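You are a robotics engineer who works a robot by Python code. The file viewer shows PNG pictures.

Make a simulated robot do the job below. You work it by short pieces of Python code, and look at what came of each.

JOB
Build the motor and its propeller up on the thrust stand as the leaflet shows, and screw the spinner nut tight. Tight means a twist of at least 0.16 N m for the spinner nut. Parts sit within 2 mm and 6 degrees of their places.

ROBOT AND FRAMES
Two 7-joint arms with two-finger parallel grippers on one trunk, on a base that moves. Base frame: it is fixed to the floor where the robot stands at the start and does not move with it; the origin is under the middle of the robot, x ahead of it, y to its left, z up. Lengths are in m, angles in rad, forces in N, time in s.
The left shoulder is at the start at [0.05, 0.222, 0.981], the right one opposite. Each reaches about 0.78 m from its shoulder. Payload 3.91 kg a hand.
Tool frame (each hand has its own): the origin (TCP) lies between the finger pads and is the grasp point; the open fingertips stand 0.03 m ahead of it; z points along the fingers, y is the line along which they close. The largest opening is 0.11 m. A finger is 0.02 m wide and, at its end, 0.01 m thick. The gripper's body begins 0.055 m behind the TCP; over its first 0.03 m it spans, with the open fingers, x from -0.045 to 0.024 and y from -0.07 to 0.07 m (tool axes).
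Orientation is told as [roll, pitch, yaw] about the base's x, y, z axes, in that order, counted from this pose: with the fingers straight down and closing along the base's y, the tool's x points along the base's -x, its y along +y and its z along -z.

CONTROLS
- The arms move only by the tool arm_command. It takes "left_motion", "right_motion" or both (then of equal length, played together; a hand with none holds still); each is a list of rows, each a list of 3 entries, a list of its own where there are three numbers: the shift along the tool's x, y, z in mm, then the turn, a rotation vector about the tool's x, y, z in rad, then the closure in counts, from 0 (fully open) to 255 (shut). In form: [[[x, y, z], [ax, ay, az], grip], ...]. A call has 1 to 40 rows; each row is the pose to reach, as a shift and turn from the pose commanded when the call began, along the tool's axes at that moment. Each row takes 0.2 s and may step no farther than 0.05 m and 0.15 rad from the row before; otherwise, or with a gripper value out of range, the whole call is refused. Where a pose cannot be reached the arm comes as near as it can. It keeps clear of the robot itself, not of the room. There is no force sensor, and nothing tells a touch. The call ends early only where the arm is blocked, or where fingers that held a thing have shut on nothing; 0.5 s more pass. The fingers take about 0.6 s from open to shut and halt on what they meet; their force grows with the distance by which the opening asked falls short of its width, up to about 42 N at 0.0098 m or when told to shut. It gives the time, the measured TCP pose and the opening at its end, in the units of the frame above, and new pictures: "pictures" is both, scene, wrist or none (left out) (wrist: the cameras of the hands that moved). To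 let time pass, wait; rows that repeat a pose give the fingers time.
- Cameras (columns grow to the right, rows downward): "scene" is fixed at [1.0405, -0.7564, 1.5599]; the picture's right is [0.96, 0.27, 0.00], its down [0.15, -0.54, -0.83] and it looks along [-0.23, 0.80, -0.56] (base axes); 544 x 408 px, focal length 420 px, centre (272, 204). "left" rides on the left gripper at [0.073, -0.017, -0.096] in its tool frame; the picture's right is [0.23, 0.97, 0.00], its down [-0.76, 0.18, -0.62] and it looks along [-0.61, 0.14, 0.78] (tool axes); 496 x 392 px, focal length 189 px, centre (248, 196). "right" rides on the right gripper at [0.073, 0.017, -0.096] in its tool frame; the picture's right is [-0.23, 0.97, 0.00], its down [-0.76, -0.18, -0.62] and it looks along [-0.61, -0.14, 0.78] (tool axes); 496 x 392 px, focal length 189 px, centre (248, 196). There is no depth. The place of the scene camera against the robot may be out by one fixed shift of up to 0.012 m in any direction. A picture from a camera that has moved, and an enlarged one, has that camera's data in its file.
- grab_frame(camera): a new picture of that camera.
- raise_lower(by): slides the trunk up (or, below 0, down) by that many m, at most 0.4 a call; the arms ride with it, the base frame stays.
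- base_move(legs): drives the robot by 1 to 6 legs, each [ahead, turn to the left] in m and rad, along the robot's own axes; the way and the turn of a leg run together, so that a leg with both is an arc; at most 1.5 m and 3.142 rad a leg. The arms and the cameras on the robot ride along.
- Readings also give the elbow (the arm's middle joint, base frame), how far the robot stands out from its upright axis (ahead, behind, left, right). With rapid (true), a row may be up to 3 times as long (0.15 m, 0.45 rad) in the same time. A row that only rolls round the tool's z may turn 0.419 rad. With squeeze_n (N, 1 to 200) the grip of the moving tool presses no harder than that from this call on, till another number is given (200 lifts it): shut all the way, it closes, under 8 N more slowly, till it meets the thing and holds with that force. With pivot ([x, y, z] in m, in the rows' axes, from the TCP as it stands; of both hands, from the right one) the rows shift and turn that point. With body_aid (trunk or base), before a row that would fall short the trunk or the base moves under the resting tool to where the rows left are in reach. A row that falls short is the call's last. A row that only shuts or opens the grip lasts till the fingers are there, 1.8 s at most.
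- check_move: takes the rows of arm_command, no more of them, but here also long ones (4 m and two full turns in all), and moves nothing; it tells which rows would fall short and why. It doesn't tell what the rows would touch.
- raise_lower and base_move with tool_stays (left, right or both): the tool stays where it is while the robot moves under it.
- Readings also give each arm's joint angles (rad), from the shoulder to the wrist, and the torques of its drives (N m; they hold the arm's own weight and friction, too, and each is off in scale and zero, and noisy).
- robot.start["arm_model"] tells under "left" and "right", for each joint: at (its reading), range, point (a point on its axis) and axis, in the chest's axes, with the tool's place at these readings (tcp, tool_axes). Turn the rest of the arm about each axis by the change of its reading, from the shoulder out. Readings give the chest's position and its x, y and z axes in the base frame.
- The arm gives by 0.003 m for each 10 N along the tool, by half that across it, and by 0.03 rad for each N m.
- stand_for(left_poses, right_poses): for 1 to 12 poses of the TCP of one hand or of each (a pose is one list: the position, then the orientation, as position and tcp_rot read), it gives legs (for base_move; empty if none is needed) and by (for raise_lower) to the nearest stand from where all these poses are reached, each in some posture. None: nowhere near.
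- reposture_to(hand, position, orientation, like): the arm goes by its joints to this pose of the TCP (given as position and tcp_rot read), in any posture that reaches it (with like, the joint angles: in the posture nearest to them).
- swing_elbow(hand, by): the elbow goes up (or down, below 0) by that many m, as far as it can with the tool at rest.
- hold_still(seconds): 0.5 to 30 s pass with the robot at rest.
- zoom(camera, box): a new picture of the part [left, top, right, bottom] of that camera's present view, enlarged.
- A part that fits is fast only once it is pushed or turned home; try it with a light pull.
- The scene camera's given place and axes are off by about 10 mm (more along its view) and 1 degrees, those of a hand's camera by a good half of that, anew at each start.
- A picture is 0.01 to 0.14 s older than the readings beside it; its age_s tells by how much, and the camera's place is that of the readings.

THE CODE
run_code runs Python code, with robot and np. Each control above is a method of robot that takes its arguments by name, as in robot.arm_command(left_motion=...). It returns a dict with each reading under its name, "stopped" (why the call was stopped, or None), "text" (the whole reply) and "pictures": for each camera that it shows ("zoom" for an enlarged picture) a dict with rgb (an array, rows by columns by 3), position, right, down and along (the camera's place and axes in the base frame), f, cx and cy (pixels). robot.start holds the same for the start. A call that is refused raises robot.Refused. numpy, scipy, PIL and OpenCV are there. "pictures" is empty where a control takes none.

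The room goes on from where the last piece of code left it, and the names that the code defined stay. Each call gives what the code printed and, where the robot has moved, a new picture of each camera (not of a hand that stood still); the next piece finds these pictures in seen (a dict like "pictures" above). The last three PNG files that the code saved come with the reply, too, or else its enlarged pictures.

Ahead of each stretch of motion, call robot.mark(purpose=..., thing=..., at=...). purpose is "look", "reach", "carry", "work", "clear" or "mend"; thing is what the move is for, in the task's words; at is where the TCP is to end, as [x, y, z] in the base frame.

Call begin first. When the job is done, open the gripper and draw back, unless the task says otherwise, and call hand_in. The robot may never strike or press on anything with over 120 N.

Request:
begin()

```text
The code runs in /workdir/runs/start0.
clock: 0.0
left_position: [0.4398, 0.1343, 1.072]
left_tcp_rot: [0.0, -0.002, 0.001]
left_finger_gap: 0.1099
left_joint angles: [2.142, 0.456, -1.485, 1.304, 2.012, -2.011, 0.972]
left_joint torques: [12.44, -1.07, 5.31, -0.74, 0.09, -0.08, 0.0]
left_elbow: [0.2786, 0.3333, 1.1292]
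right_position: [0.3744, -0.1504, 1.0975]
right_tcp_rot: [0.001, 0.0, -0.001]
right_finger_gap: 0.11
right_joint angles: [2.3, 0.583, -1.531, 1.518, -0.939, 2.011, -2.047]
right_joint torques: [10.94, -1.45, 4.23, -3.71, 0.06, 0.04, -0.12]
right_elbow: [0.2414, -0.3667, 1.156]
trunk travel left (down, up): [-0.223, 0.26]
robot x, y, heading: [0.0017, 0.0023, -0.002]
stands out: [0.489, 0.293, 0.401, 0.433]
chest position: [0.0005, -0.0005, 0.9802]
chest axes: [[1.0, 0.0, 0.0], [0.0, 1.0, 0.0], [0.0, 0.0, 1.0]]
at 0 s; pictures: scene, right, left
```

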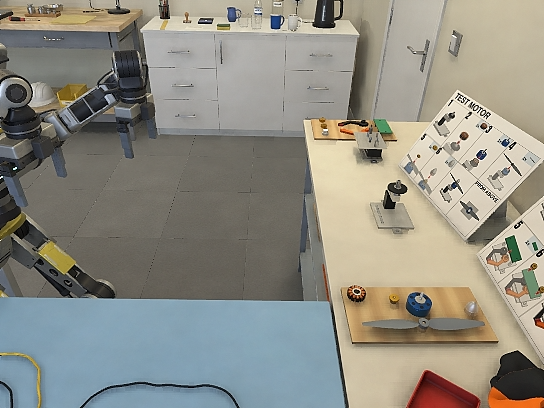

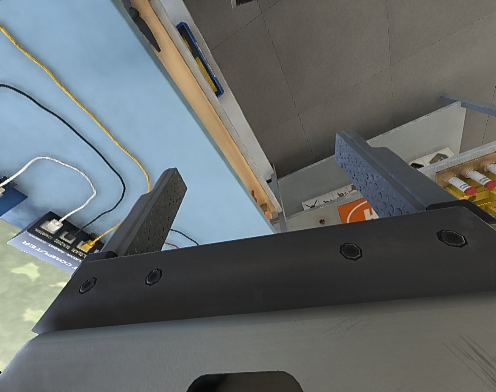

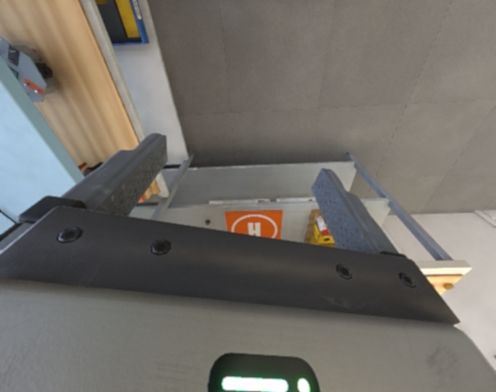

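```python
from PIL import Image
def sv(p,name):
    Image.fromarray(np.asarray(p['rgb']).astype(np.uint8)).save(name)
def zm(cam,box,name):
    r=robot.zoom(camera=cam,box=box)
    p=r['pictures']['zoom']; sv(p,name); return p
z1=zm('scene',[395,85,544,245],'z1.png')
z2=zm('scene',[335,270,505,360],'z2.png')
z3=zm('scene',[355,165,435,245],'z3.png')
print(z1['rgb'].shape,{k:v for k,v in z1.items() if k!='rgb'})
print(robot.start.keys())
print(robot.start['arm_model'])
```

```text
(408, 544, 3) {'position': array([ 1.0405, -0.7564,  1.5599]), 'right': array([0.9625, 0.2713, 0.    ]), 'down': array([ 0.1515, -0.5377, -0.8294]), 'along': array([-0.225 ,  0.7983, -0.5587]), 'f': 1071.1, 'cx': -149.6, 'cy': 303.4, 'age_s': 0.048}
dict_keys(['stopped', 'text', 'clock', 'left_position', 'left_tcp_rot', 'left_finger_gap', 'left_joint angles', 'left_joint torques', 'left_elbow', 'right_position', 'right_tcp_rot', 'right_finger_gap', 'right_joint angles', 'right_joint torques', 'right_elbow', 'trunk travel left (down, up)', 'robot x, y, heading', 'stands out', 'chest position', 'chest axes', 'pictures', 'arm_model'])
{'left': {'at': [2.141, 0.45605, -1.48493, 1.30463, 2.01167, -2.0101, 0.97285], 'range': [[-1.15192, 2.96706], [-0.40143, 2.56563], [-2.56563, 2.56563], [0.03491, 2.51327], [-2.86234, 2.86234], [-2.00713, 2.00713], [-3.00197, 3.00197]], 'point': [[0.05, 0.1578, 0.0], [0.05, 0.2222, 0.0], [0.1175, 0.2616, 0.0433], [0.2814, 0.3354, 0.1504], [0.3413, 0.2797, 0.1974], [0.4413, 0.1334, 0.2807], [0.4413, 0.1334, 0.2257]], 'axis': [[0.0, -1.0, 0.0], [-0.5398, 0.0, 0.8418], [-0.7558, -0.4403, -0.4847], [0.5696, -0.0769, -0.8183], [-0.5105, 0.7472, -0.4256], [-0.8257, -0.5642, -0.0001], [-0.0003, 0.0002, 1.0]], 'slides': [False, False, False, False, False, False, False], 'tcp':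 [0.4413, 0.1334, 0.0907], 'tool_axes': [[-1.0, -0.0015, -0.0003], [-0.0015, 1.0, -0.0002], [0.0003, -0.0002, -1.0]]}, 'right': {'at': [2.29947, 0.58346, -1.53013, 1.51844, -0.93916, 2.00992, -2.04692], 'range': [[-1.15192, 2.96706], [-0.40143, 2.56563], [-2.56563, 2.56563], [0.03491, 2.51327], [-2.86234, 2.86234], [-2.00713, 2.00713], [-3.00197, 3.00197]], 'point': [[0.05, -0.1578, 0.0], [0.05, -0.2222, 0.0], [0.1056, -0.2714, 0.0496], [0.243, -0.3695, 0.1733], [0.2933, -0.3073, 0.2232], [0.3747, -0.1499, 0.3065], [0.3747, -0.1499, 0.2515]], 'axis': [[0.0, -1.0, 0.0], [0.6659, 0.0, -0.746], [0.6226, -0.551, 0.5557], [-0.6821, -0.034, 0.7305], [0.4157, 0.8038, 0.4255], [-0.8883, 0.4593, 0.0002], [0.0, 0.0004, -1.0]], 'slides': [False, False, False, False, False, False, False], 'tcp': [0.3747, -0.1498, 0.1165], 'tool_axes': [[-1.0, 0.0011, 0.0], [0.0011, 1.0, 0.0004], [0.0, 0.0004, -1.0]]}}
at 0 s; pictures: z1.png, z2.png, z3.png
```

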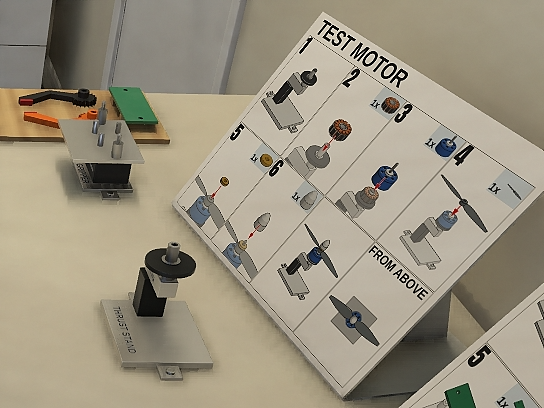

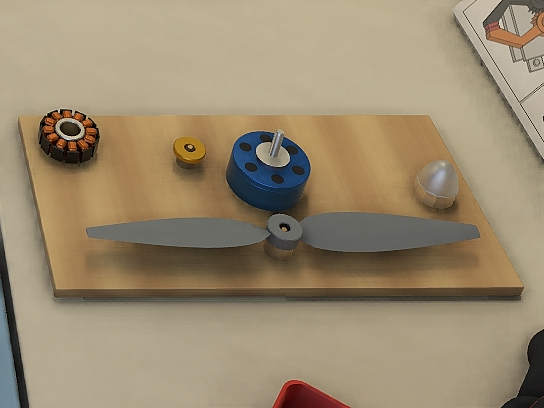

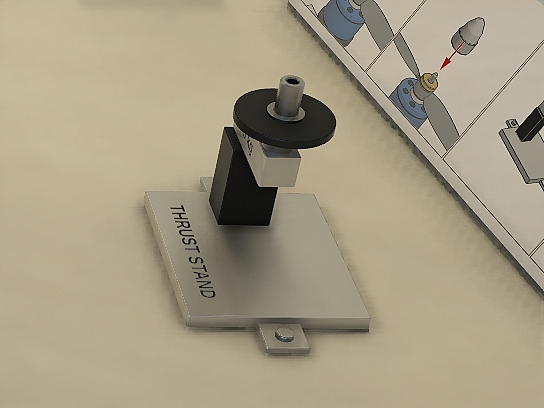

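```python
z1=zm('scene',[428,95,508,175],'z1.png')
z2=zm('scene',[464,120,544,200],'z2.png')
z3=zm('scene',[398,140,498,240],'z3.png')
```

```text
at 0 s; pictures: z1.png, z2.png, z3.png
```

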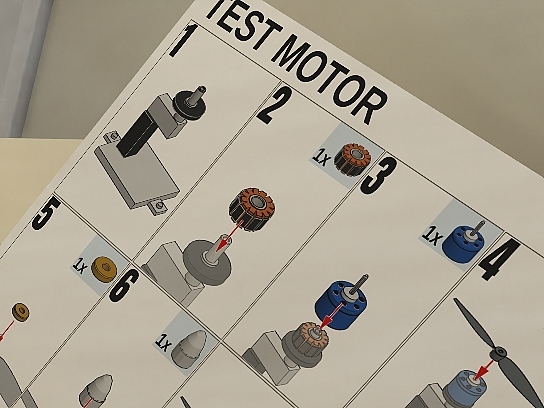

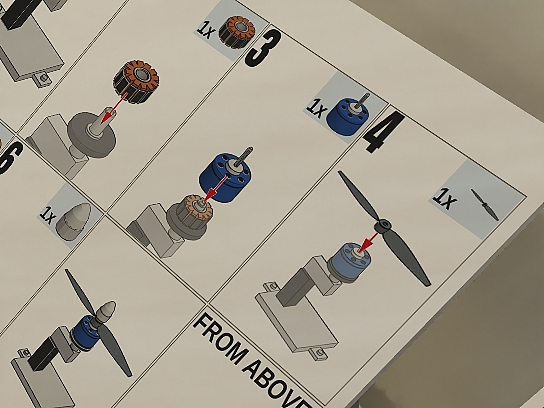

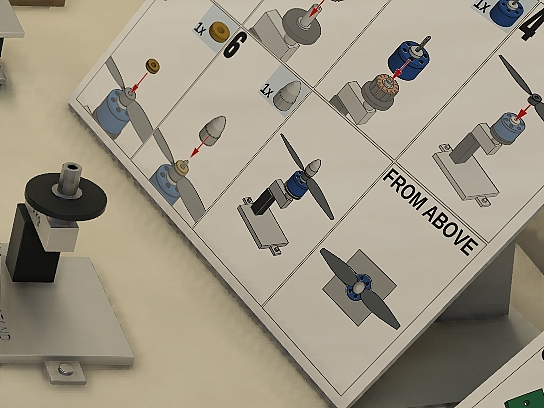

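```python
z1=zm('scene',[335,272,405,324],'z1.png')
z2=zm('scene',[390,283,455,337],'z2.png')
z3=zm('scene',[440,285,505,345],'z3.png')
for z in (z1,z2,z3): print(z['f'],z['cx'],z['cy'])
```

```text
3264.3 -489.6 -526.5
3173.6 -865.1 -596.9
2856.2 -1091.4 -550.8
at 0 s; pictures: z1.png, z2.png, z3.png
```

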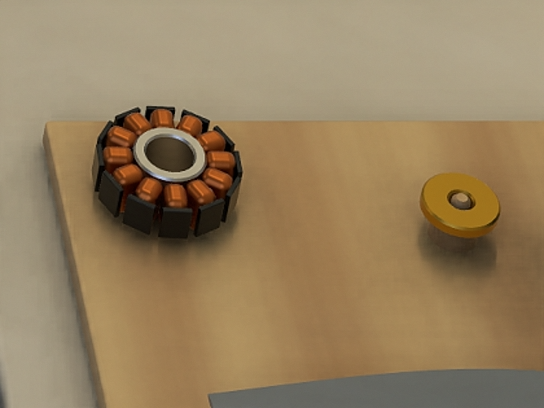

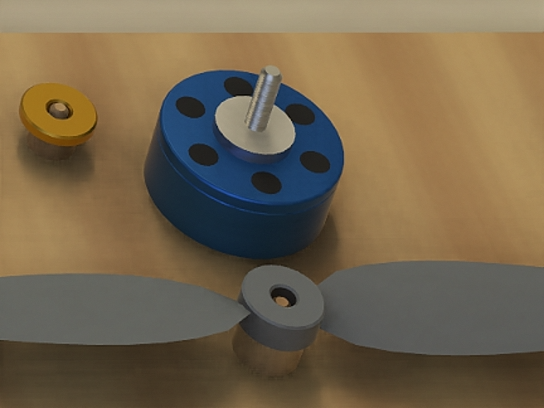

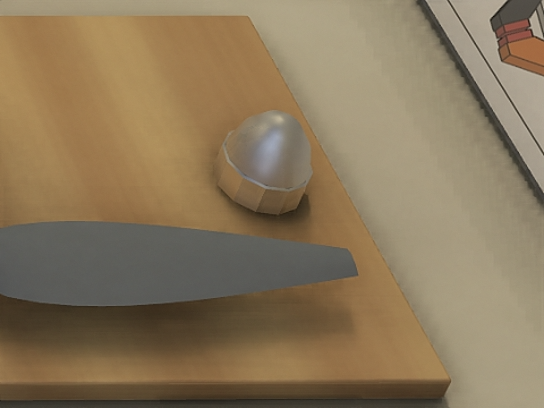

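```python
def ray(p,u,v):
    d=np.array(p['along'])+(u-p['cx'])/p['f']*np.array(p['right'])+(v-p['cy'])/p['f']*np.array(p['down'])
    return np.array(p['position'],float), d/np.linalg.norm(d)
def onz(p,u,v,z):
    o,d=ray(p,u,v); return o+d*(z-o[2])/d[2]
def proj(p,X):
    r=np.array(X,float)-np.array(p['position']); zz=r@np.array(p['along'])
    return np.stack([p['cx']+p['f']*(r@np.array(p['right']))/zz,p['cy']+p['f']*(r@np.array(p['down']))/zz],-1)
def tri(rs):
    A=np.zeros((3,3));b=np.zeros(3)
    for o,d in rs:
        M=np.eye(3)-np.outer(d,d);A+=M;b+=M@o
    X=np.linalg.solve(A,b)
    return X,[float(np.linalg.norm(np.cross(X-o,d))) for o,d in rs]
np.set_printoptions(precision=4,suppress=True)
za=zm('scene',[280,100,360,160],'z1.png')
zb=zm('left',[396,215,496,295],'z2.png')
zc=zm('scene',[240,170,400,330],'z3.png')
for z in (za,zb,zc): print(z['rgb'].shape,{k:v for k,v in z.items() if k!='rgb'})
```

```text
(408, 544, 3) {'position': array([ 1.0405, -0.7564,  1.5599]), 'right': array([0.9625, 0.2713, 0.    ]), 'down': array([ 0.1515, -0.5377, -0.8294]), 'along': array([-0.225 ,  0.7983, -0.5587]), 'f': 2856.2, 'cx': -54.4, 'cy': 707.2, 'age_s': 0.048}
(392, 496, 3) {'position': array([0.3687, 0.1152, 1.167 ]), 'right': array([-0.2302,  0.9731,  0.0017]), 'down': array([0.7604, 0.1788, 0.6243]), 'along': array([ 0.6072,  0.145 , -0.7812]), 'f': 925.6, 'cx': -719.2, 'cy': -93.1, 'age_s': 0.05}
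(408, 544, 3) {'position': array([ 1.0405, -0.7564,  1.5599]), 'right': array([0.9625, 0.2713, 0.    ]), 'down': array([ 0.1515, -0.5377, -0.8294]), 'along': array([-0.225 ,  0.7983, -0.5587]), 'f': 1071.1, 'cx': 149.6, 'cy': 86.7, 'age_s': 0.048}
at 0 s; pictures: z1.png, z2.png, z3.png
```

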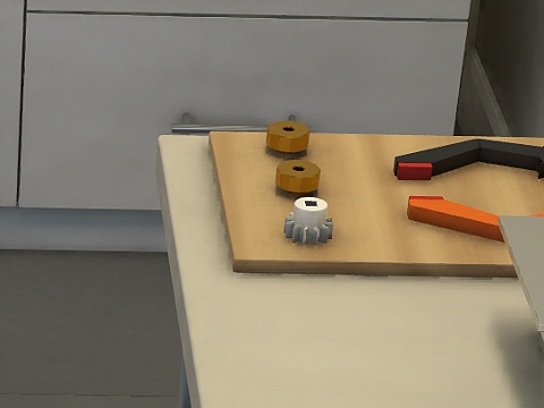

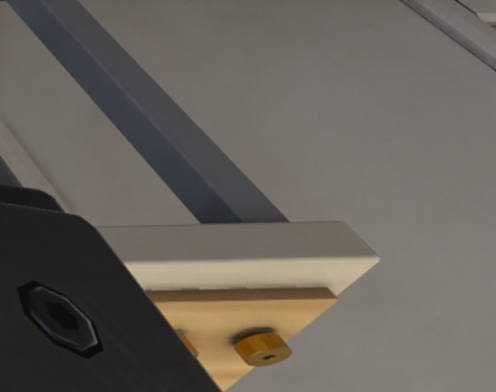

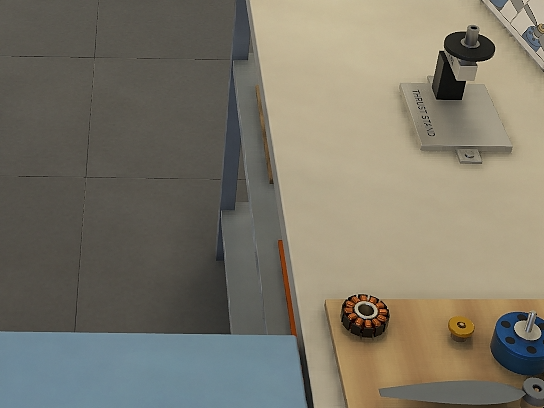

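```python
print(tri([ray(za,159,135),ray(zb,380,259)]))
print(tri([ray(za,208,132),ray(zb,338,297)]))
print(tri([ray(za,289,128),ray(zb,268,356)]))
S=robot.start['pictures']['scene']
for zt in (0.8,0.85):
  print(zt)
  for n,(u,v,h) in dict(edge1=(304,120,0),edge2=(347,408,0),blue1=(0,298,0),blue2=(330,302,0),stator=(356.5,291.5,0.025),washer=(394,297.5,0.025),bell=(420,299.5,0.045),prop=(424,322,0.035),nut=(472,306,0.02),standc1=(378,228,0.006),standc2=(414,227.5,0.006),standc3=(370.5,202.5,0.006)).items():
    print(n,onz(S,u,v,zt+h))
L0=robot.start['pictures']['left'];R0=robot.start['pictures']['right']
print(onz(L0,190,155,0),onz(L0,349,153,0),onz(R0,273,165,0),onz(R0,443,97,0),onz(zc,219,260,0))
```

```text
(array([0.7165, 0.8796, 0.8655]), [0.0009940939762583321, 0.0009940939762579498])
(array([0.7478, 0.8751, 0.8732]), [0.0006522700665960189, 0.0006522700665960886])
(array([0.7992, 0.8635, 0.8865]), [0.000343920373313419, 0.00034392037331377594])
0.8
edge1 [0.6885 1.0359 0.8   ]
edge2 [ 1.0567 -0.2936  0.8   ]
blue1 [ 0.209  -0.2436  0.8   ]
blue2 [ 0.9832 -0.0389  0.8   ]
stator [ 1.0407 -0.0121  0.825 ]
washer [ 1.1278 -0.0076  0.825 ]
bell [ 1.1827 -0.0182  0.845 ]
prop [ 1.1924 -0.0739  0.835 ]
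nut [1.3034 0.0193 0.82  ]
standc1 [1.0736 0.2835 0.806 ]
standc2 [1.1762 0.315  0.806 ]
standc3 [1.0408 0.4155 0.806 ]
0.85
edge1 [0.7117 0.918  0.85  ]
edge2 [ 1.0556 -0.3241  0.85  ]
blue1 [ 0.2637 -0.2774  0.85  ]
blue2 [ 0.987  -0.0861  0.85  ]
stator [ 1.0407 -0.0627  0.875 ]
washer [ 1.1219 -0.0585  0.875 ]
bell [ 1.1727 -0.0698  0.895 ]
prop [ 1.1819 -0.121   0.885 ]
nut [ 1.2857 -0.0331  0.87  ]
standc1 [1.0714 0.2146 0.856 ]
standc2 [1.1672 0.2439 0.856 ]
standc3 [1.0407 0.3378 0.856 ]
[ 1.0212 -0.1298  0.    ] [0.7622 0.9054 0.    ] [ 0.9925 -0.1104  0.    ] [0.7797 0.8984 0.    ] [0.7295 0.8845 0.    ]
at 0 s; pictures: none, as the robot has not moved
```

```python
za=zm('scene',[0,30,240,310],'z1.png')
zb=zm('right',[100,0,400,240],'z2.png')
zc=zm('left',[0,0,300,240],'z3.png')
```

```text
at 0 s; pictures: z1.png, z2.png, z3.png
```

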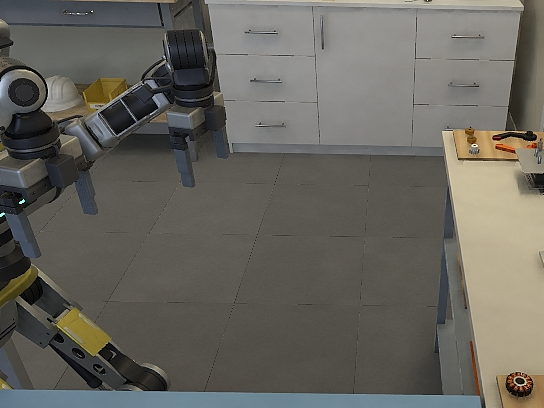

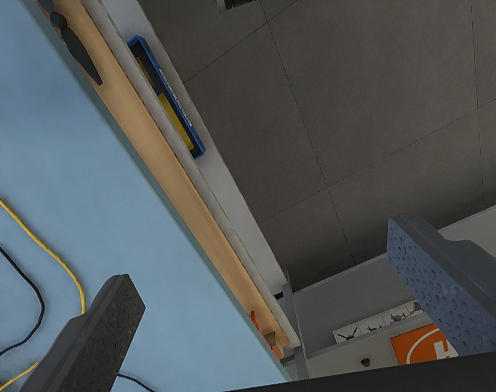

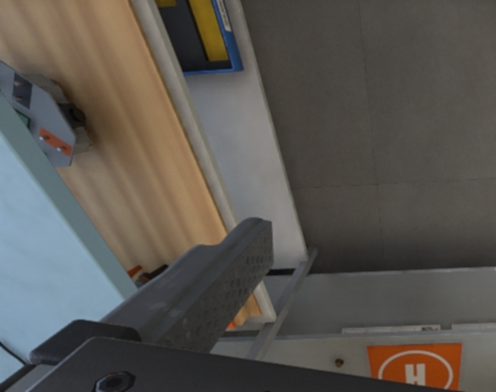

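```python
TH=0.2745
Aa=np.array([np.cos(TH),np.sin(TH),0]);Bb=np.array([-np.sin(TH),np.cos(TH),0]);Zz=np.array([0,0,1.])
def ab(X): X=np.array(X); return np.array([X@Aa,X@Bb,X[2]])
def xyz(a,b,z): return a*Aa+b*Bb+z*Zz
def plane(p,q1,q2):
    o,d1=ray(p,*q1);o,d2=ray(p,*q2);n=np.cross(d1,d2);n/=np.linalg.norm(n);return o,n
def hit(pl,r):
    o,n=pl;ro,d=r;return ro+d*((o-ro)@n)/(d@n)
pl=plane(S,(0,298),(330,302))
print('blue',[ab(hit(pl,ray(zb,*q))) for q in [(28,0),(150,188),(283,375)]])
print('blueL',[ab(hit(pl,ray(zc,*q))) for q in [(0,132),(125,295)]])
pl=plane(zb,(80,0),(290,345))
print('wood',[ab(hit(pl,ray(zc,*q))) for q in [(130,0),(226,228)]])
pl=plane(zb,(138,0),(285,275))
print('low shelf',[ab(hit(pl,ray(zc,*q))) for q in [(240,0),(308,255)]])
print(ab(onz(L0,190,155,0)),ab(onz(R0,273,165,0)),ab(onz(L0,349,153,0)))
print(ab(onz(S,304,120,.865)),ab(onz(S,347,408,.865)))
```

```text
blue [array([ 0.1331, -0.3359,  0.848 ]), array([ 0.2888, -0.3422,  0.8521]), array([ 0.6294, -0.3434,  0.8476])]
blueL [array([ 0.4111, -0.3446,  0.8526]), array([ 0.5854, -0.3438,  0.8488])]
wood [array([ 0.2842, -0.3904,  0.5151]), array([ 0.6384, -0.3988,  0.4998])]
low shelf [array([ 0.2365, -0.3652,  0.1414]), array([ 0.8991, -0.3715,  0.1158])]
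[ 0.9478 -0.4018  0.    ] [ 0.9254 -0.3753  0.    ] [0.9791 0.6649 0.    ]
[0.9309 0.6548 0.865 ] [ 0.9255 -0.6068  0.865 ]
at 0 s; pictures: none, as the robot has not moved
```

```python
import cv2
def mosaic(box,step=(80,60),sc=6):
    x0,y0,x1,y1=box
    M=np.zeros((int((y1-y0)*sc),int((x1-x0)*sc),3),np.uint8)
    for y in range(y0,y1,step[1]):
        for x in range(x0,x1,step[0]):
            xx=min(x,544-step[0]);yy=min(y,408-step[1])
            p=robot.zoom(camera='scene',box=[xx,yy,xx+step[0],yy+step[1]])['pictures']['zoom']
            k=420/p['f']
            T=np.array([[k*sc,0,(272-p['cx']*k-x0)*sc],[0,k*sc,(204-p['cy']*k-y0)*sc]])
            W=cv2.warpAffine(np.asarray(p['rgb']).astype(np.uint8),T,(M.shape[1],M.shape[0]),flags=cv2.INTER_CUBIC,borderMode=cv2.BORDER_REPLICATE)
            m=cv2.warpAffine(np.ones(p['rgb'].shape[:2],np.uint8),T,(M.shape[1],M.shape[0]),flags=cv2.INTER_NEAREST)
            M[m>0]=W[m>0]
    return M
M=mosaic((384,80,544,260),sc=7)
k=420/1071.1
c=np.array([(323,12),(600,168),(343,398),(173,203)],float)
# grid corners from the first zoom
g=np.array([(307,34),(536,190),(337,384),(181,201)],float)
gs=np.stack([(272+(g[:,0]+149.6)*k-384)*7,(204+(g[:,1]-303.4)*k-80)*7],1).astype(np.float32)
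H=cv2.getPerspectiveTransform(gs,np.float32([(30,110),(1230,110),(1230,950),(30,950)]))
W=cv2.warpPerspective(M,H,(1260,980),flags=cv2.INTER_CUBIC)
Image.fromarray(W).save('leaf.png')
```

```text
at 0 s; pictures: leaf.png
```

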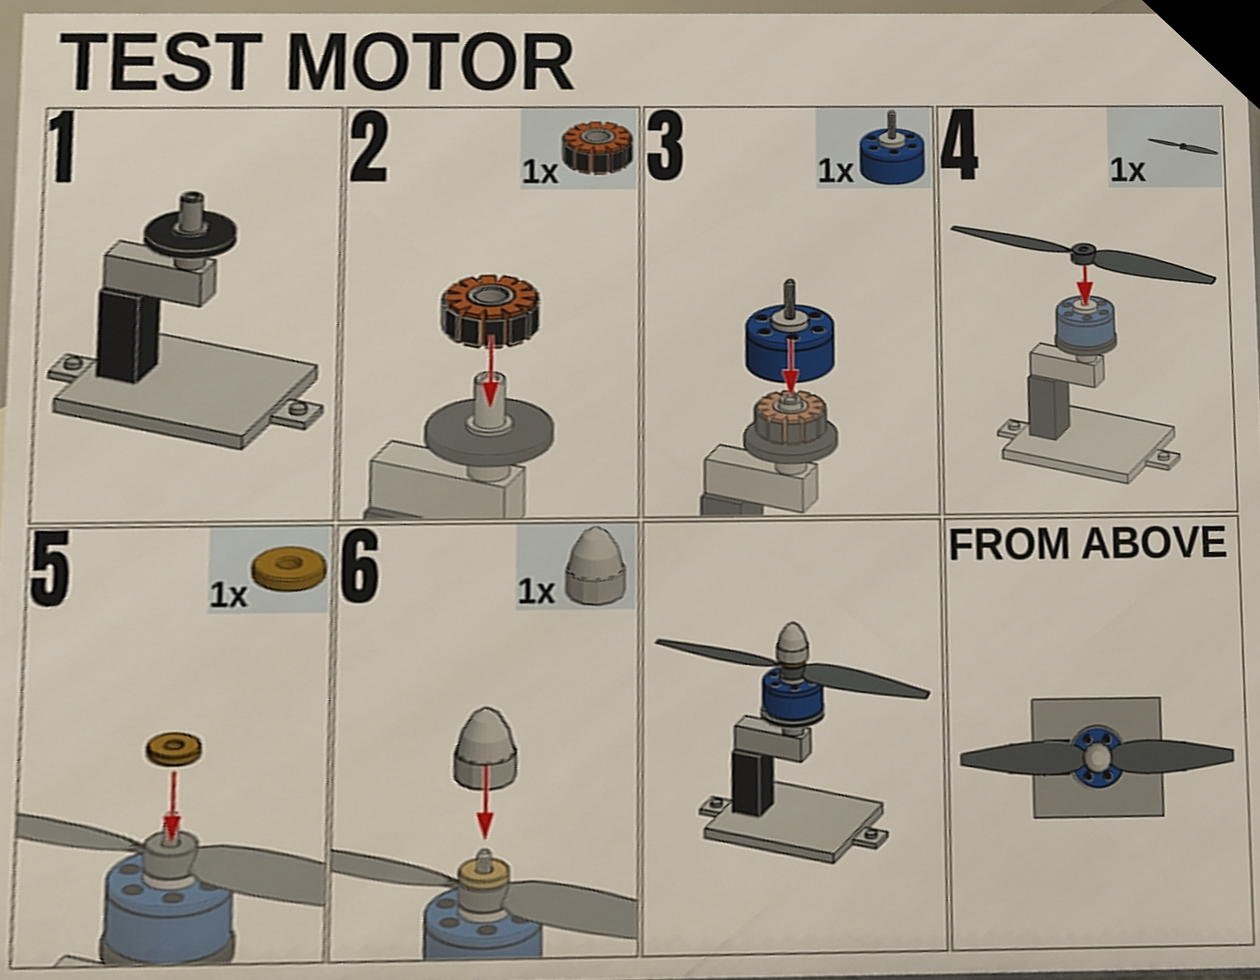

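```python
from scipy.spatial.transform import Rotation as Rot
from scipy.optimize import least_squares
R0m=np.diag([-1.,1.,-1.])
def rpy2R(r): return Rot.from_euler('xyz',r).as_matrix()@R0m
def R2rpy(R): return Rot.from_matrix(R@R0m.T).as_euler('xyz')
AM=robot.start['arm_model']
def fk(h,q):
    m=AM[h];R=np.eye(3);t=np.zeros(3);pts=[]
    for i in range(7):
        ax=np.array(m['axis'][i]);ax=ax/np.linalg.norm(ax);p=np.array(m['point'][i])
        pts.append(R@p+t)
        Ri=Rot.from_rotvec(ax*(q[i]-m['at'][i])).as_matrix()
        t=R@(p-Ri@p)+t;R=R@Ri
    return R@np.array(m['tcp'])+t,R@np.array(m['tool_axes']).T,np.array(pts)
for h in ('left','right'):
    P=np.array(AM[h]['point']);print(np.linalg.norm(np.diff(P,axis=0),axis=1))
for y in (-0.1,-0.05,0,0.05):
    o,d=ray(za,168,378);print('knee front',o+d*(y-o[1])/d[1])
zt=0.865
for n,(u,v,h) in dict(stator=(356.8,291.5,0.024),washer=(394,297.5,0.025),bell=(420,299.5,0.04),prop=(424,322,0.035),nut=(471,309,0.015),standc1=(378,228,0.006),standc2=(414,227.5,0.006),standc3=(370.5,202.5,0.006),post=(399,181,0.11)).items():
    print(n,ab(onz(S,u,v,zt+h)))
poses=[list(xyz(*p))+[0,0,TH] for p in [(0.98,-0.357,0.905),(1.103,-0.399,0.905),(1.098,-0.45,0.92),(1.219,-0.394,0.905),(1.127,-0.07,0.99),(1.127,-0.07,1.08)]]
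r=robot.stand_for(right_poses=poses);print(r['text'])
```

```text
[0.0644 0.0894 0.2092 0.0943 0.1958 0.055 ]
[0.0644 0.0893 0.2093 0.0943 0.1958 0.055 ]
knee front [ 0.4226 -0.1     0.7475]
knee front [ 0.3755 -0.05    0.6856]
knee front [0.3285 0.     0.6237]
knee front [0.2814 0.05   0.5618]
stator [ 0.9815 -0.3561  0.889 ]
washer [ 1.0581 -0.3747  0.89  ]
bell [ 1.1052 -0.3945  0.905 ]
prop [ 1.098  -0.4496  0.9   ]
nut [ 1.2169 -0.3978  0.88  ]
standc1 [ 1.0832 -0.1036  0.871 ]
standc2 [ 1.1812 -0.1014  0.871 ]
standc3 [1.087  0.0206 0.871 ]
post [ 1.1409 -0.03    0.975 ]
legs: [[0.0, 0.244], [0.6185, 0.0], [0.0, 0.279]]
by: 0.1
at 0 s; pictures: scene
```

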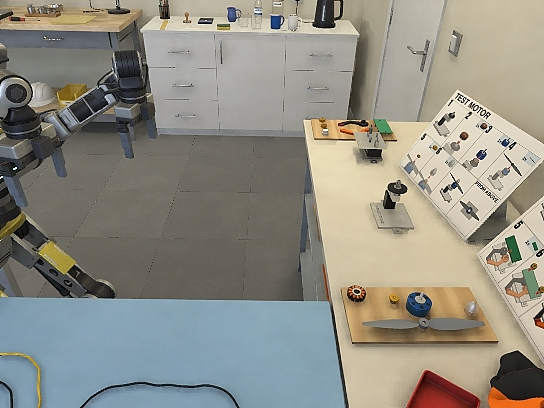

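```python
zb=zm('right',[170,0,330,80],'z2.png')
zc=zm('left',[150,130,400,260],'z3.png')
def Rdown(yaw): return rpy2R([0,0,TH+yaw])
def ik(h,p,R,chest,hd,q0,w=0.02):
    Rc=Rot.from_euler('z',hd).as_matrix();pc=Rc.T@(np.array(p)-chest);Rl=Rc.T@R
    rg=np.array(AM[h]['range']);q0=np.clip(q0,rg[:,0]+1e-3,rg[:,1]-1e-3)
    def f(q):
        a,b,_=fk(h,q);return np.r_[(a-pc)*20,Rot.from_matrix(b@Rl.T).as_rotvec()*4,w*(q-q0)]
    s=least_squares(f,q0,bounds=(rg[:,0],rg[:,1]));a,b,P=fk(h,s.x)
    return s.x,np.linalg.norm(a-pc),np.linalg.norm(Rot.from_matrix(b@Rl.T).as_rotvec()),(Rc@P.T).T+chest
for a0,b0,dl,hz in [(0.6,-0.01,0.12,1.14),(0.59,-0.01,0.2,1.14),(0.6,-0.01,0.15,1.2)]:
    print(a0,b0,dl,hz);q=np.array(AM['right']['at'])
    for p,yw in [((0.98,-0.357,0.905),0),((1.135,-0.045,1.06),0),((1.103,-0.399,0.905),0),((1.098,-0.45,0.92),0),((1.135,-0.045,1.06),1.57),((1.219,-0.394,0.905),0),((1.135,-0.045,1.08),0)]:
        q,e,er,P=ik('right',xyz(*p),Rdown(yw),xyz(a0,b0,hz),TH+dl,q);print(p,yw,q.round(2),round(e,4),round(er,3),ab(P[3]).round(2))
```

```text
0.6 -0.01 0.12 1.14
(0.98, -0.357, 0.905) 0 [ 1.83  1.53 -2.    2.07 -1.64  1.42 -2.48] 0.0 0.0 [ 0.74 -0.52  1.14]
(1.135, -0.045, 1.06) 0 [ 1.89  0.34 -1.73  1.21 -1.27  1.63 -2.17] 0.0 0.0 [ 0.96 -0.27  1.23]
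(1.103, -0.399, 0.905) 0 [ 1.72  1.2  -1.92  1.46 -1.49  1.37 -2.78] 0.0 0.0 [ 0.83 -0.48  1.15]
(1.098, -0.45, 0.92) 0 [ 1.75  1.27 -1.91  1.37 -1.48  1.42 -2.94] 0.0 0.0 [ 0.82 -0.49  1.15]
(1.135, -0.045, 1.06) 1.57 [ 1.83  0.45 -1.6   1.66 -1.57  1.6  -3.  ] 0.0527 0.45 [ 0.96 -0.3   1.21]
(1.219, -0.394, 0.905) 0 [ 1.5   0.8  -1.61  0.78 -1.57  1.45 -3.  ] 0.0074 0.05 [ 0.92 -0.4   1.12]
(1.135, -0.045, 1.08) 0 [ 1.82  0.33 -1.54  1.18 -1.39  1.76 -2.16] 0.0 0.0 [ 0.96 -0.27  1.21]
0.59 -0.01 0.2 1.14
(0.98, -0.357, 0.905) 0 [ 1.84  1.65 -1.99  2.08 -1.66  1.45 -2.51] 0.0 0.0 [ 0.74 -0.51  1.13]
(1.135, -0.045, 1.06) 0 [ 1.89  0.45 -1.74  1.26 -1.29  1.64 -2.14] 0.0 0.0 [ 0.96 -0.28  1.22]
(1.103, -0.399, 0.905) 0 [ 1.73  1.32 -1.92  1.48 -1.51  1.38 -2.79] 0.0 0.0 [ 0.83 -0.48  1.15]
(1.098, -0.45, 0.92) 0 [ 1.76  1.38 -1.9   1.38 -1.51  1.44 -2.95] 0.0 0.0 [ 0.81 -0.49  1.15]
(1.135, -0.045, 1.06) 1.57 [ 1.82  0.54 -1.59  1.69 -1.57  1.63 -3.  ] 0.0521 0.438 [ 0.96 -0.3   1.2 ]
(1.219, -0.394, 0.905) 0 [ 1.49  0.91 -1.6   0.82 -1.57  1.45 -3.  ] 0.0067 0.046 [ 0.92 -0.4   1.12]
(1.135, -0.045, 1.08) 0 [ 1.82  0.45 -1.54  1.23 -1.4   1.77 -2.13] 0.0 0.0 [ 0.97 -0.27  1.21]
0.6 -0.01 0.15 1.2
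(0.98, -0.357, 0.905) 0 [ 1.72  1.53 -2.1   2.03 -1.74  1.23 -2.46] 0.0 0.0 [ 0.76 -0.51  1.19]
(1.135, -0.045, 1.06) 0 [ 1.81  0.41 -1.8   1.31 -1.32  1.51 -2.12] 0.0 0.0 [ 0.97 -0.28  1.26]
(1.103, -0.399, 0.905) 0 [ 1.61  1.21 -1.99  1.43 -1.5   1.2  -2.79] 0.0 0.0 [ 0.84 -0.47  1.2 ]
(1.098, -0.45, 0.92) 0 [ 1.64  1.28 -1.97  1.35 -1.47  1.25 -2.94] 0.0 0.0 [ 0.83 -0.48  1.2 ]
(1.135, -0.045, 1.06) 1.57 [ 1.94  0.46 -1.94  1.74 -1.57  1.3  -3.  ] 0.0433 0.417 [ 0.96 -0.3   1.29]
(1.219, -0.394, 0.905) 0 [ 1.38  0.82 -1.61  0.77 -1.57  1.32 -3.  ] 0.0081 0.055 [ 0.92 -0.39  1.16]
(1.135, -0.045, 1.08) 0 [ 1.72  0.42 -1.57  1.3  -1.46  1.66 -2.1 ] 0.0 0.0 [ 0.97 -0.28  1.24]
at 0 s; pictures: z2.png, z3.png
```

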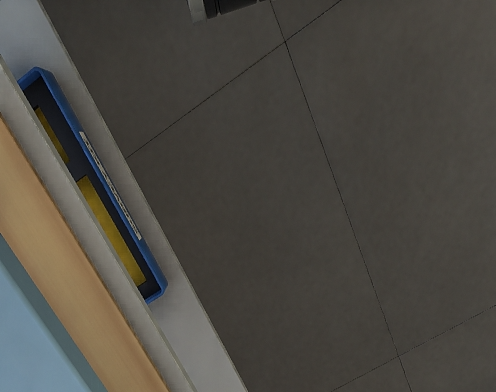

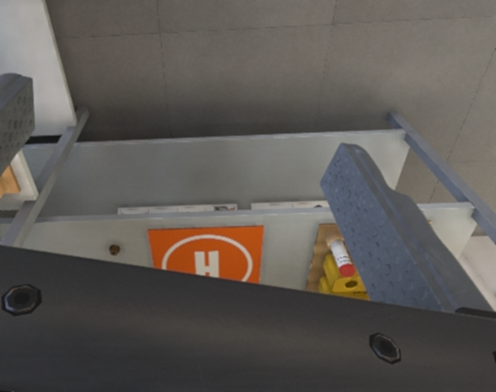

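```python
print(tri([ray(za,166,378),ray(zb,196,22)]))
pl=plane(zc,(75,143),(405,128))
zs=zm('scene',[240,170,400,330],'z3.png')
print('lowshelf',ab(hit(pl,ray(zs,222,212))),ab(hit(pl,ray(zs,230,333))))
pl=plane(zc,(30,219),(473,203))
print('midshelf',ab(hit(pl,ray(zs,232,62))),ab(hit(pl,ray(zs,263,333))))
def Rside(az,tilt,up=1):
    z=np.cos(tilt)*(np.cos(az)*Aa+np.sin(az)*Bb)-np.sin(tilt)*Zz
    x=np.sin(tilt)*(np.cos(az)*Aa+np.sin(az)*Bb)+np.cos(tilt)*Zz
    x=x*up
    return np.stack([x,np.cross(z,x),z],1)
for up in (1,-1):
  for az in (0,-0.3,-0.8,-1.57):
    q,e,er,P=ik('left',xyz(1.12,-0.045,0.975),Rside(az,0.2,up),xyz(0.6,-0.01,1.14),TH+0.15,np.array(AM['left']['at']));print(up,az,q.round(2),round(e,4),round(er,3),ab(P[3]).round(2))
```

```text
(array([ 0.3054, -0.0972,  0.6913]), [0.08089147072591255, 0.08089147072591266])
lowshelf [0.9384 0.5978 0.18  ] [0.933  0.267  0.1945]
midshelf [0.9445 0.6137 0.5197] [ 0.9425 -0.0422  0.525 ]
1 0 [ 0.42 -0.27 -0.87  1.63  2.36  1.08  0.82] 0.0 0.0 [0.76 0.14 0.89]
1 -0.3 [ 0.88  0.14 -1.28  1.75  2.86  1.06  1.16] 0.0 0.0 [0.84 0.27 0.95]
1 -0.8 [ 1.41  0.36 -1.8   1.7   2.86  0.43  1.76] 0.0 0.0 [0.88 0.34 1.09]
1 -1.57 [ 1.21  0.22 -1.36  1.06  2.57 -0.9   1.64] 0.0 0.0 [0.88 0.3  1.04]
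-1 0 [ 1.63 -0.12 -2.06  1.63  0.22 -1.48  2.06] 0.0 0.0 [0.91 0.21 1.15]
-1 -0.3 [ 1.49  0.13 -1.91  1.75 -0.07 -1.17  1.84] 0.0 0.0 [0.91 0.28 1.11]
-1 -0.8 [ 0.93  0.33 -1.21  1.71  0.37 -0.46  0.61] 0.0 0.0 [0.84 0.33 0.97]
-1 -1.57 [ 0.99  0.12 -0.91  1.06  2.05 -1.08 -1.3 ] 0.0 0.0 [0.87 0.28 0.99]
at 0 s; pictures: z3.png
```

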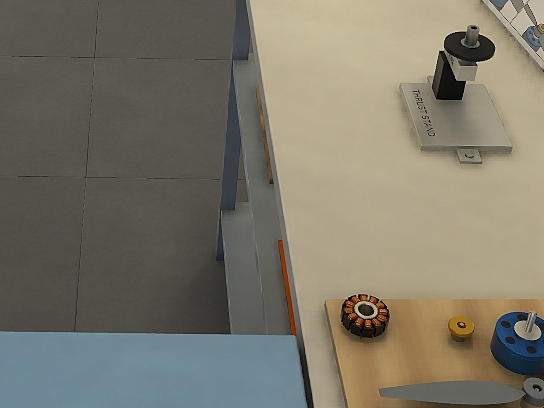

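```python
robot.mark(purpose='reach',thing='stator of the motor',at=[float(v) for v in xyz(0.9815,-0.356,0.905)])
r=robot.raise_lower(by=0.15);print(r['text'])
r=robot.base_move(legs=[[0.15,0.23],[0.472,0.147]]);print(r['text'])
last=r
print(ab(r['right_position']),ab(r['left_position']),ab(r['chest position']))
```

```text
clock: 2.5
left_position: [0.4416, 0.1342, 1.2203]
left_tcp_rot: [0.0, -0.002, 0.001]
left_finger_gap: 0.1099
left_joint angles: [2.142, 0.456, -1.487, 1.304, 2.012, -2.009, 0.972]
left_joint torques: [13.0, -1.58, 5.58, -0.97, 0.14, -0.18, -0.04]
left_elbow: [0.2825, 0.3335, 1.2805]
right_position: [0.3755, -0.1496, 1.246]
right_tcp_rot: [0.001, 0.0, -0.001]
right_finger_gap: 0.11
right_joint angles: [2.299, 0.585, -1.531, 1.518, -0.939, 2.011, -2.047]
right_joint torques: [11.59, -1.75, 4.72, -4.11, 0.09, 0.12, -0.14]
right_elbow: [0.2432, -0.3723, 1.3036]
trunk travel left (down, up): [-0.373, 0.11]
robot x, y, heading: [0.0017, 0.0023, -0.002]
stands out: [0.489, 0.293, 0.401, 0.433]
chest position: [0.0006, 0.0002, 1.1321]
chest axes: [[1.0, 0.0, -0.0001], [0.0, 1.0, 0.0], [0.0001, 0.0, 1.0]]
clock: 6.4
left_position: [0.9407, 0.4374, 1.2221]
left_tcp_rot: [-0.002, -0.001, 0.377]
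left_finger_gap: 0.1099
left_joint angles: [2.143, 0.456, -1.487, 1.302, 2.014, -2.011, 0.972]
left_joint torques: [12.67, -0.85, 5.3, -0.66, 0.08, -0.09, -0.03]
left_elbow: [0.7183, 0.5651, 1.2809]
right_position: [0.9836, 0.15, 1.2473]
right_tcp_rot: [0.0, -0.001, 0.378]
right_finger_gap: 0.11
right_joint angles: [2.299, 0.583, -1.529, 1.518, -0.939, 2.011, -2.047]
right_joint torques: [11.11, -1.1, 4.45, -3.48, 0.01, 0.06, -0.05]
right_elbow: [0.9425, -0.1043, 1.3053]
trunk travel left (down, up): [-0.372, 0.11]
robot x, y, heading: [0.581, 0.1532, 0.377]
stands out: [0.489, 0.293, 0.4, 0.433]
chest position: [0.5805, 0.1514, 1.1304]
chest axes: [[0.9295, 0.3688, -0.0002], [-0.3688, 0.9295, 0.0], [0.0002, 0.0001, 1.0]]
[ 0.9874 -0.1222  1.2473] [1.024  0.166  1.2221] [ 0.5998 -0.0116  1.1304]
at 6 s; pictures: scene, right, left
```

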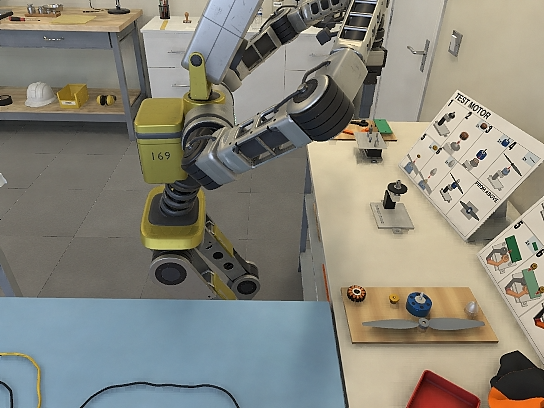

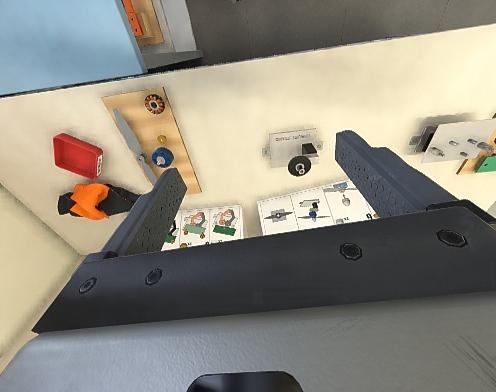

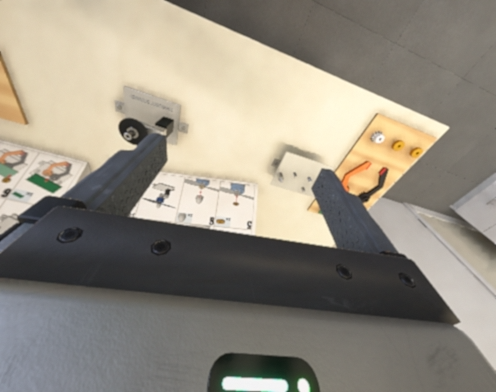

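```python
PIC={}
def zz(key,cam,box,name=None):
    r=robot.zoom(camera=cam,box=[float(b) for b in box]);p=dict(r['pictures']['zoom']);p['cam']=cam;PIC[key]=p
    if cam!='scene':
        p['tp']=np.array(last[cam+'_position']);p['tR']=rpy2R(last[cam+'_tcp_rot']);p['clock']=last['clock']
    if name: sv(p,name)
    return p
def show(keys,name,sc=2,marks=None):
    ims=[]
    for k in keys:
        im=cv2.resize(np.asarray(PIC[k]['rgb']).astype(np.uint8),None,fx=sc,fy=sc,interpolation=cv2.INTER_CUBIC)
        ims.append(im)
    Hh=max(i.shape[0] for i in ims)
    Image.fromarray(np.hstack([np.pad(i,((0,Hh-i.shape[0]),(0,0),(0,0))) for i in ims])).save(name)
zz('s_stand','scene',[355,172,440,236]);zz('r0_stand','right',[252,120,334,185]);zz('l0_stand','left',[108,80,194,148])
for i,k in enumerate(['s_stand','r0_stand','l0_stand']): show([k],f'z{i+1}.png')
print({k:v for k,v in PIC['r0_stand'].items() if k!='rgb'})
```

```text
{'position': array([0.9103, 0.139 , 1.3419]), 'right': array([-0.1479,  0.989 , -0.0003]), 'down': array([0.7729, 0.1158, 0.6239]), 'along': array([ 0.6171,  0.0921, -0.7814]), 'f': 1139.2, 'cx': -23.4, 'cy': 458.3, 'age_s': 0.052, 'cam': 'right', 'tp': array([0.9836, 0.15  , 1.2473]), 'tR': array([[-0.9294, -0.3691,  0.0009],
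       [-0.3691,  0.9294,  0.0004],
       [-0.001 ,  0.    , -1.    ]]), 'clock': 6.4}
at 6 s; pictures: z1.png, z2.png, z3.png
```

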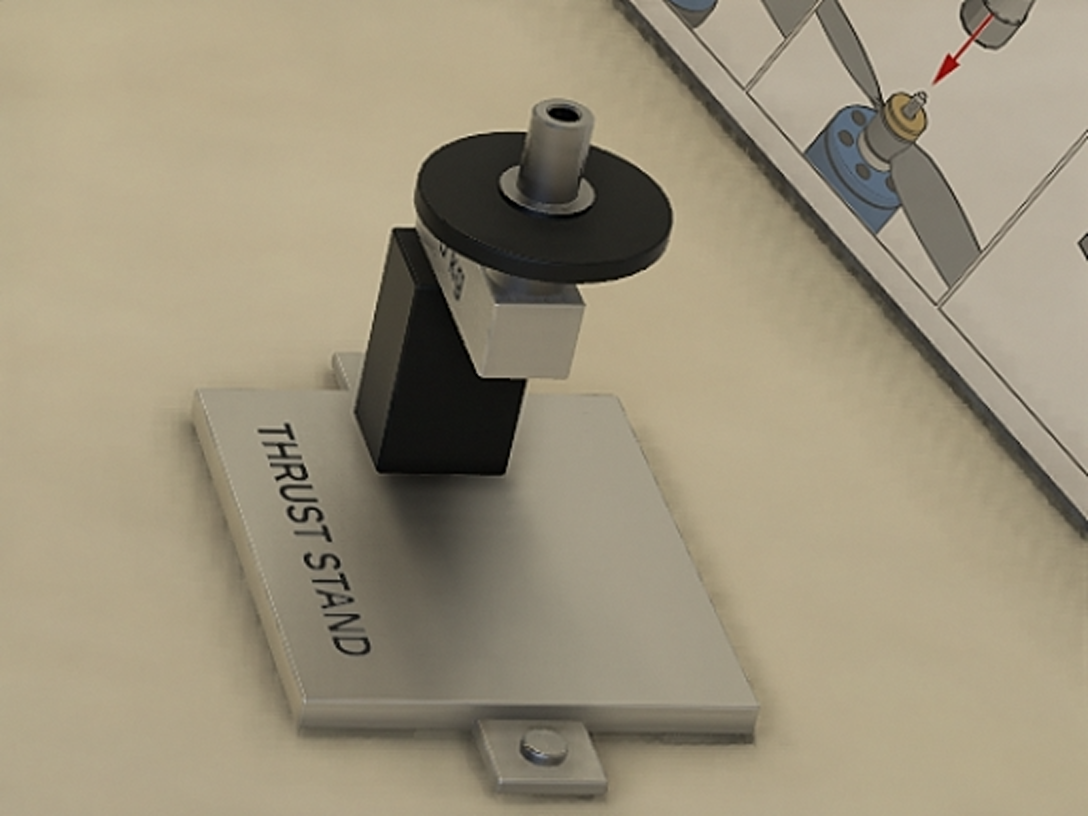

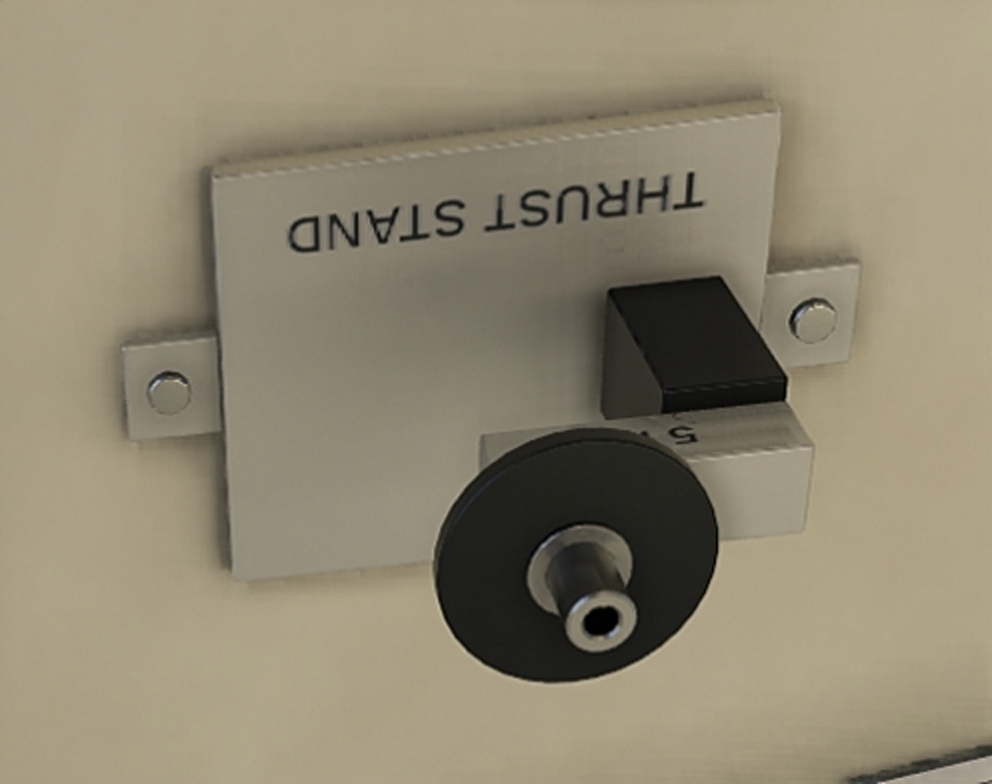

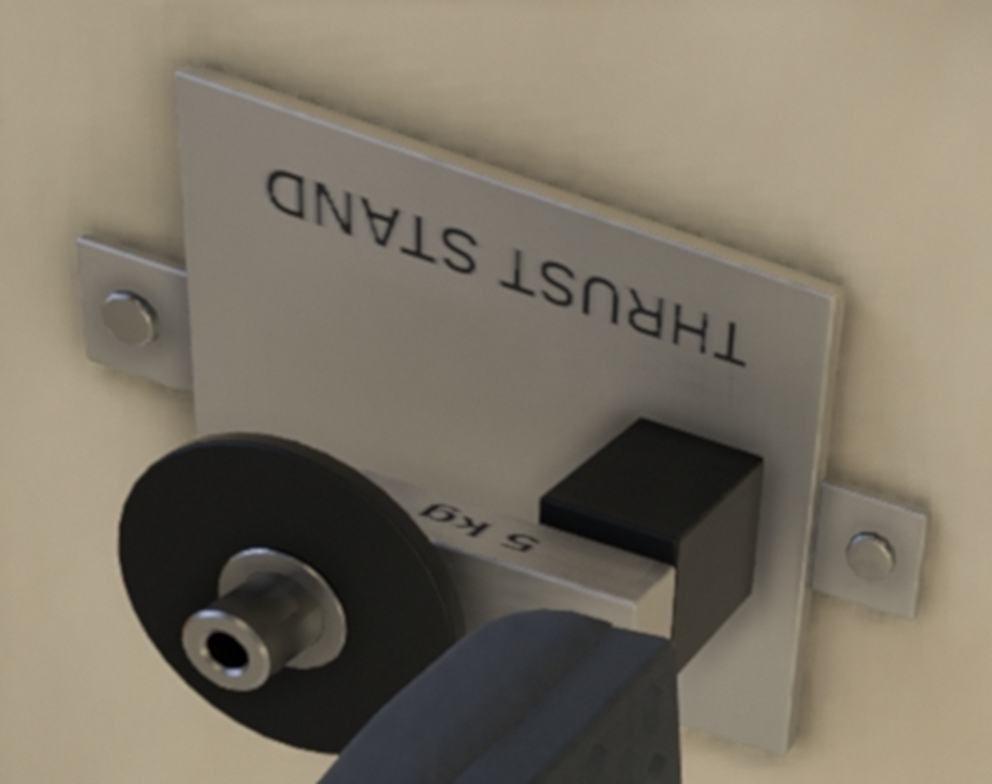

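```python
OBS=[]
def ob(key,sc=2,**kw):
    for n,(u,v) in kw.items(): OBS.append((key,n,(u+0.5)/sc,(v+0.5)/sc))
ob('s_stand',post=(563,113),c_nr=(304,702),c_fr=(759,706),c_nl=(198,390),c_fl=(619,396),bolt_r=(545,742),col_b=(379,472))
ob('r0_stand',post=(601,621),c_nr=(213,178),c_fr=(233,581),c_nl=(779,111),bolt_r=(169,396),bolt_l=(815,323),col_b=(608,289))
ob('l0_stand',post=(226,650),c_nr=(176,72),c_nl=(836,296),c_fl=(788,754),bolt_r=(126,321),bolt_l=(869,558),col_b=(641,417))
def triN(n):
    return tri([ray(PIC[k],u,v) for k,m,u,v in OBS if m==n])
for n in sorted(set(o[1] for o in OBS)):
    X,e=triN(n);print(n,ab(X),np.round(e,4))
zz('r0_b1','right',[98,82,180,147]);zz('r0_b2','right',[122,130,204,195]);zz('s_b1','scene',[335,278,440,357])
for i,k in enumerate(['r0_b1','r0_b2','s_b1']): show([k],f'z{i+1}.png')
```

```text
bolt_l [1.1482 0.0486 0.869 ] [0.0013 0.0013]
bolt_r [ 1.1479 -0.0946  0.8605] [0.0081 0.0026 0.0059]
c_fl [1.1957 0.036  0.8614] [0.0061 0.0061]
c_fr [ 1.1954 -0.0813  0.859 ] [0.0054 0.0054]
c_nl [1.0979 0.0363 0.8631] [0.0074 0.0028 0.0051]
c_nr [ 1.0985 -0.0821  0.8612] [0.0078 0.0025 0.006 ]
col_b [1.1329 0.0025 0.8637] [0.0076 0.0028 0.0053]
post [ 1.1477 -0.023   0.9752] [0.0059 0.0025 0.0043]
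at 6 s; pictures: z1.png, z2.png, z3.png
```

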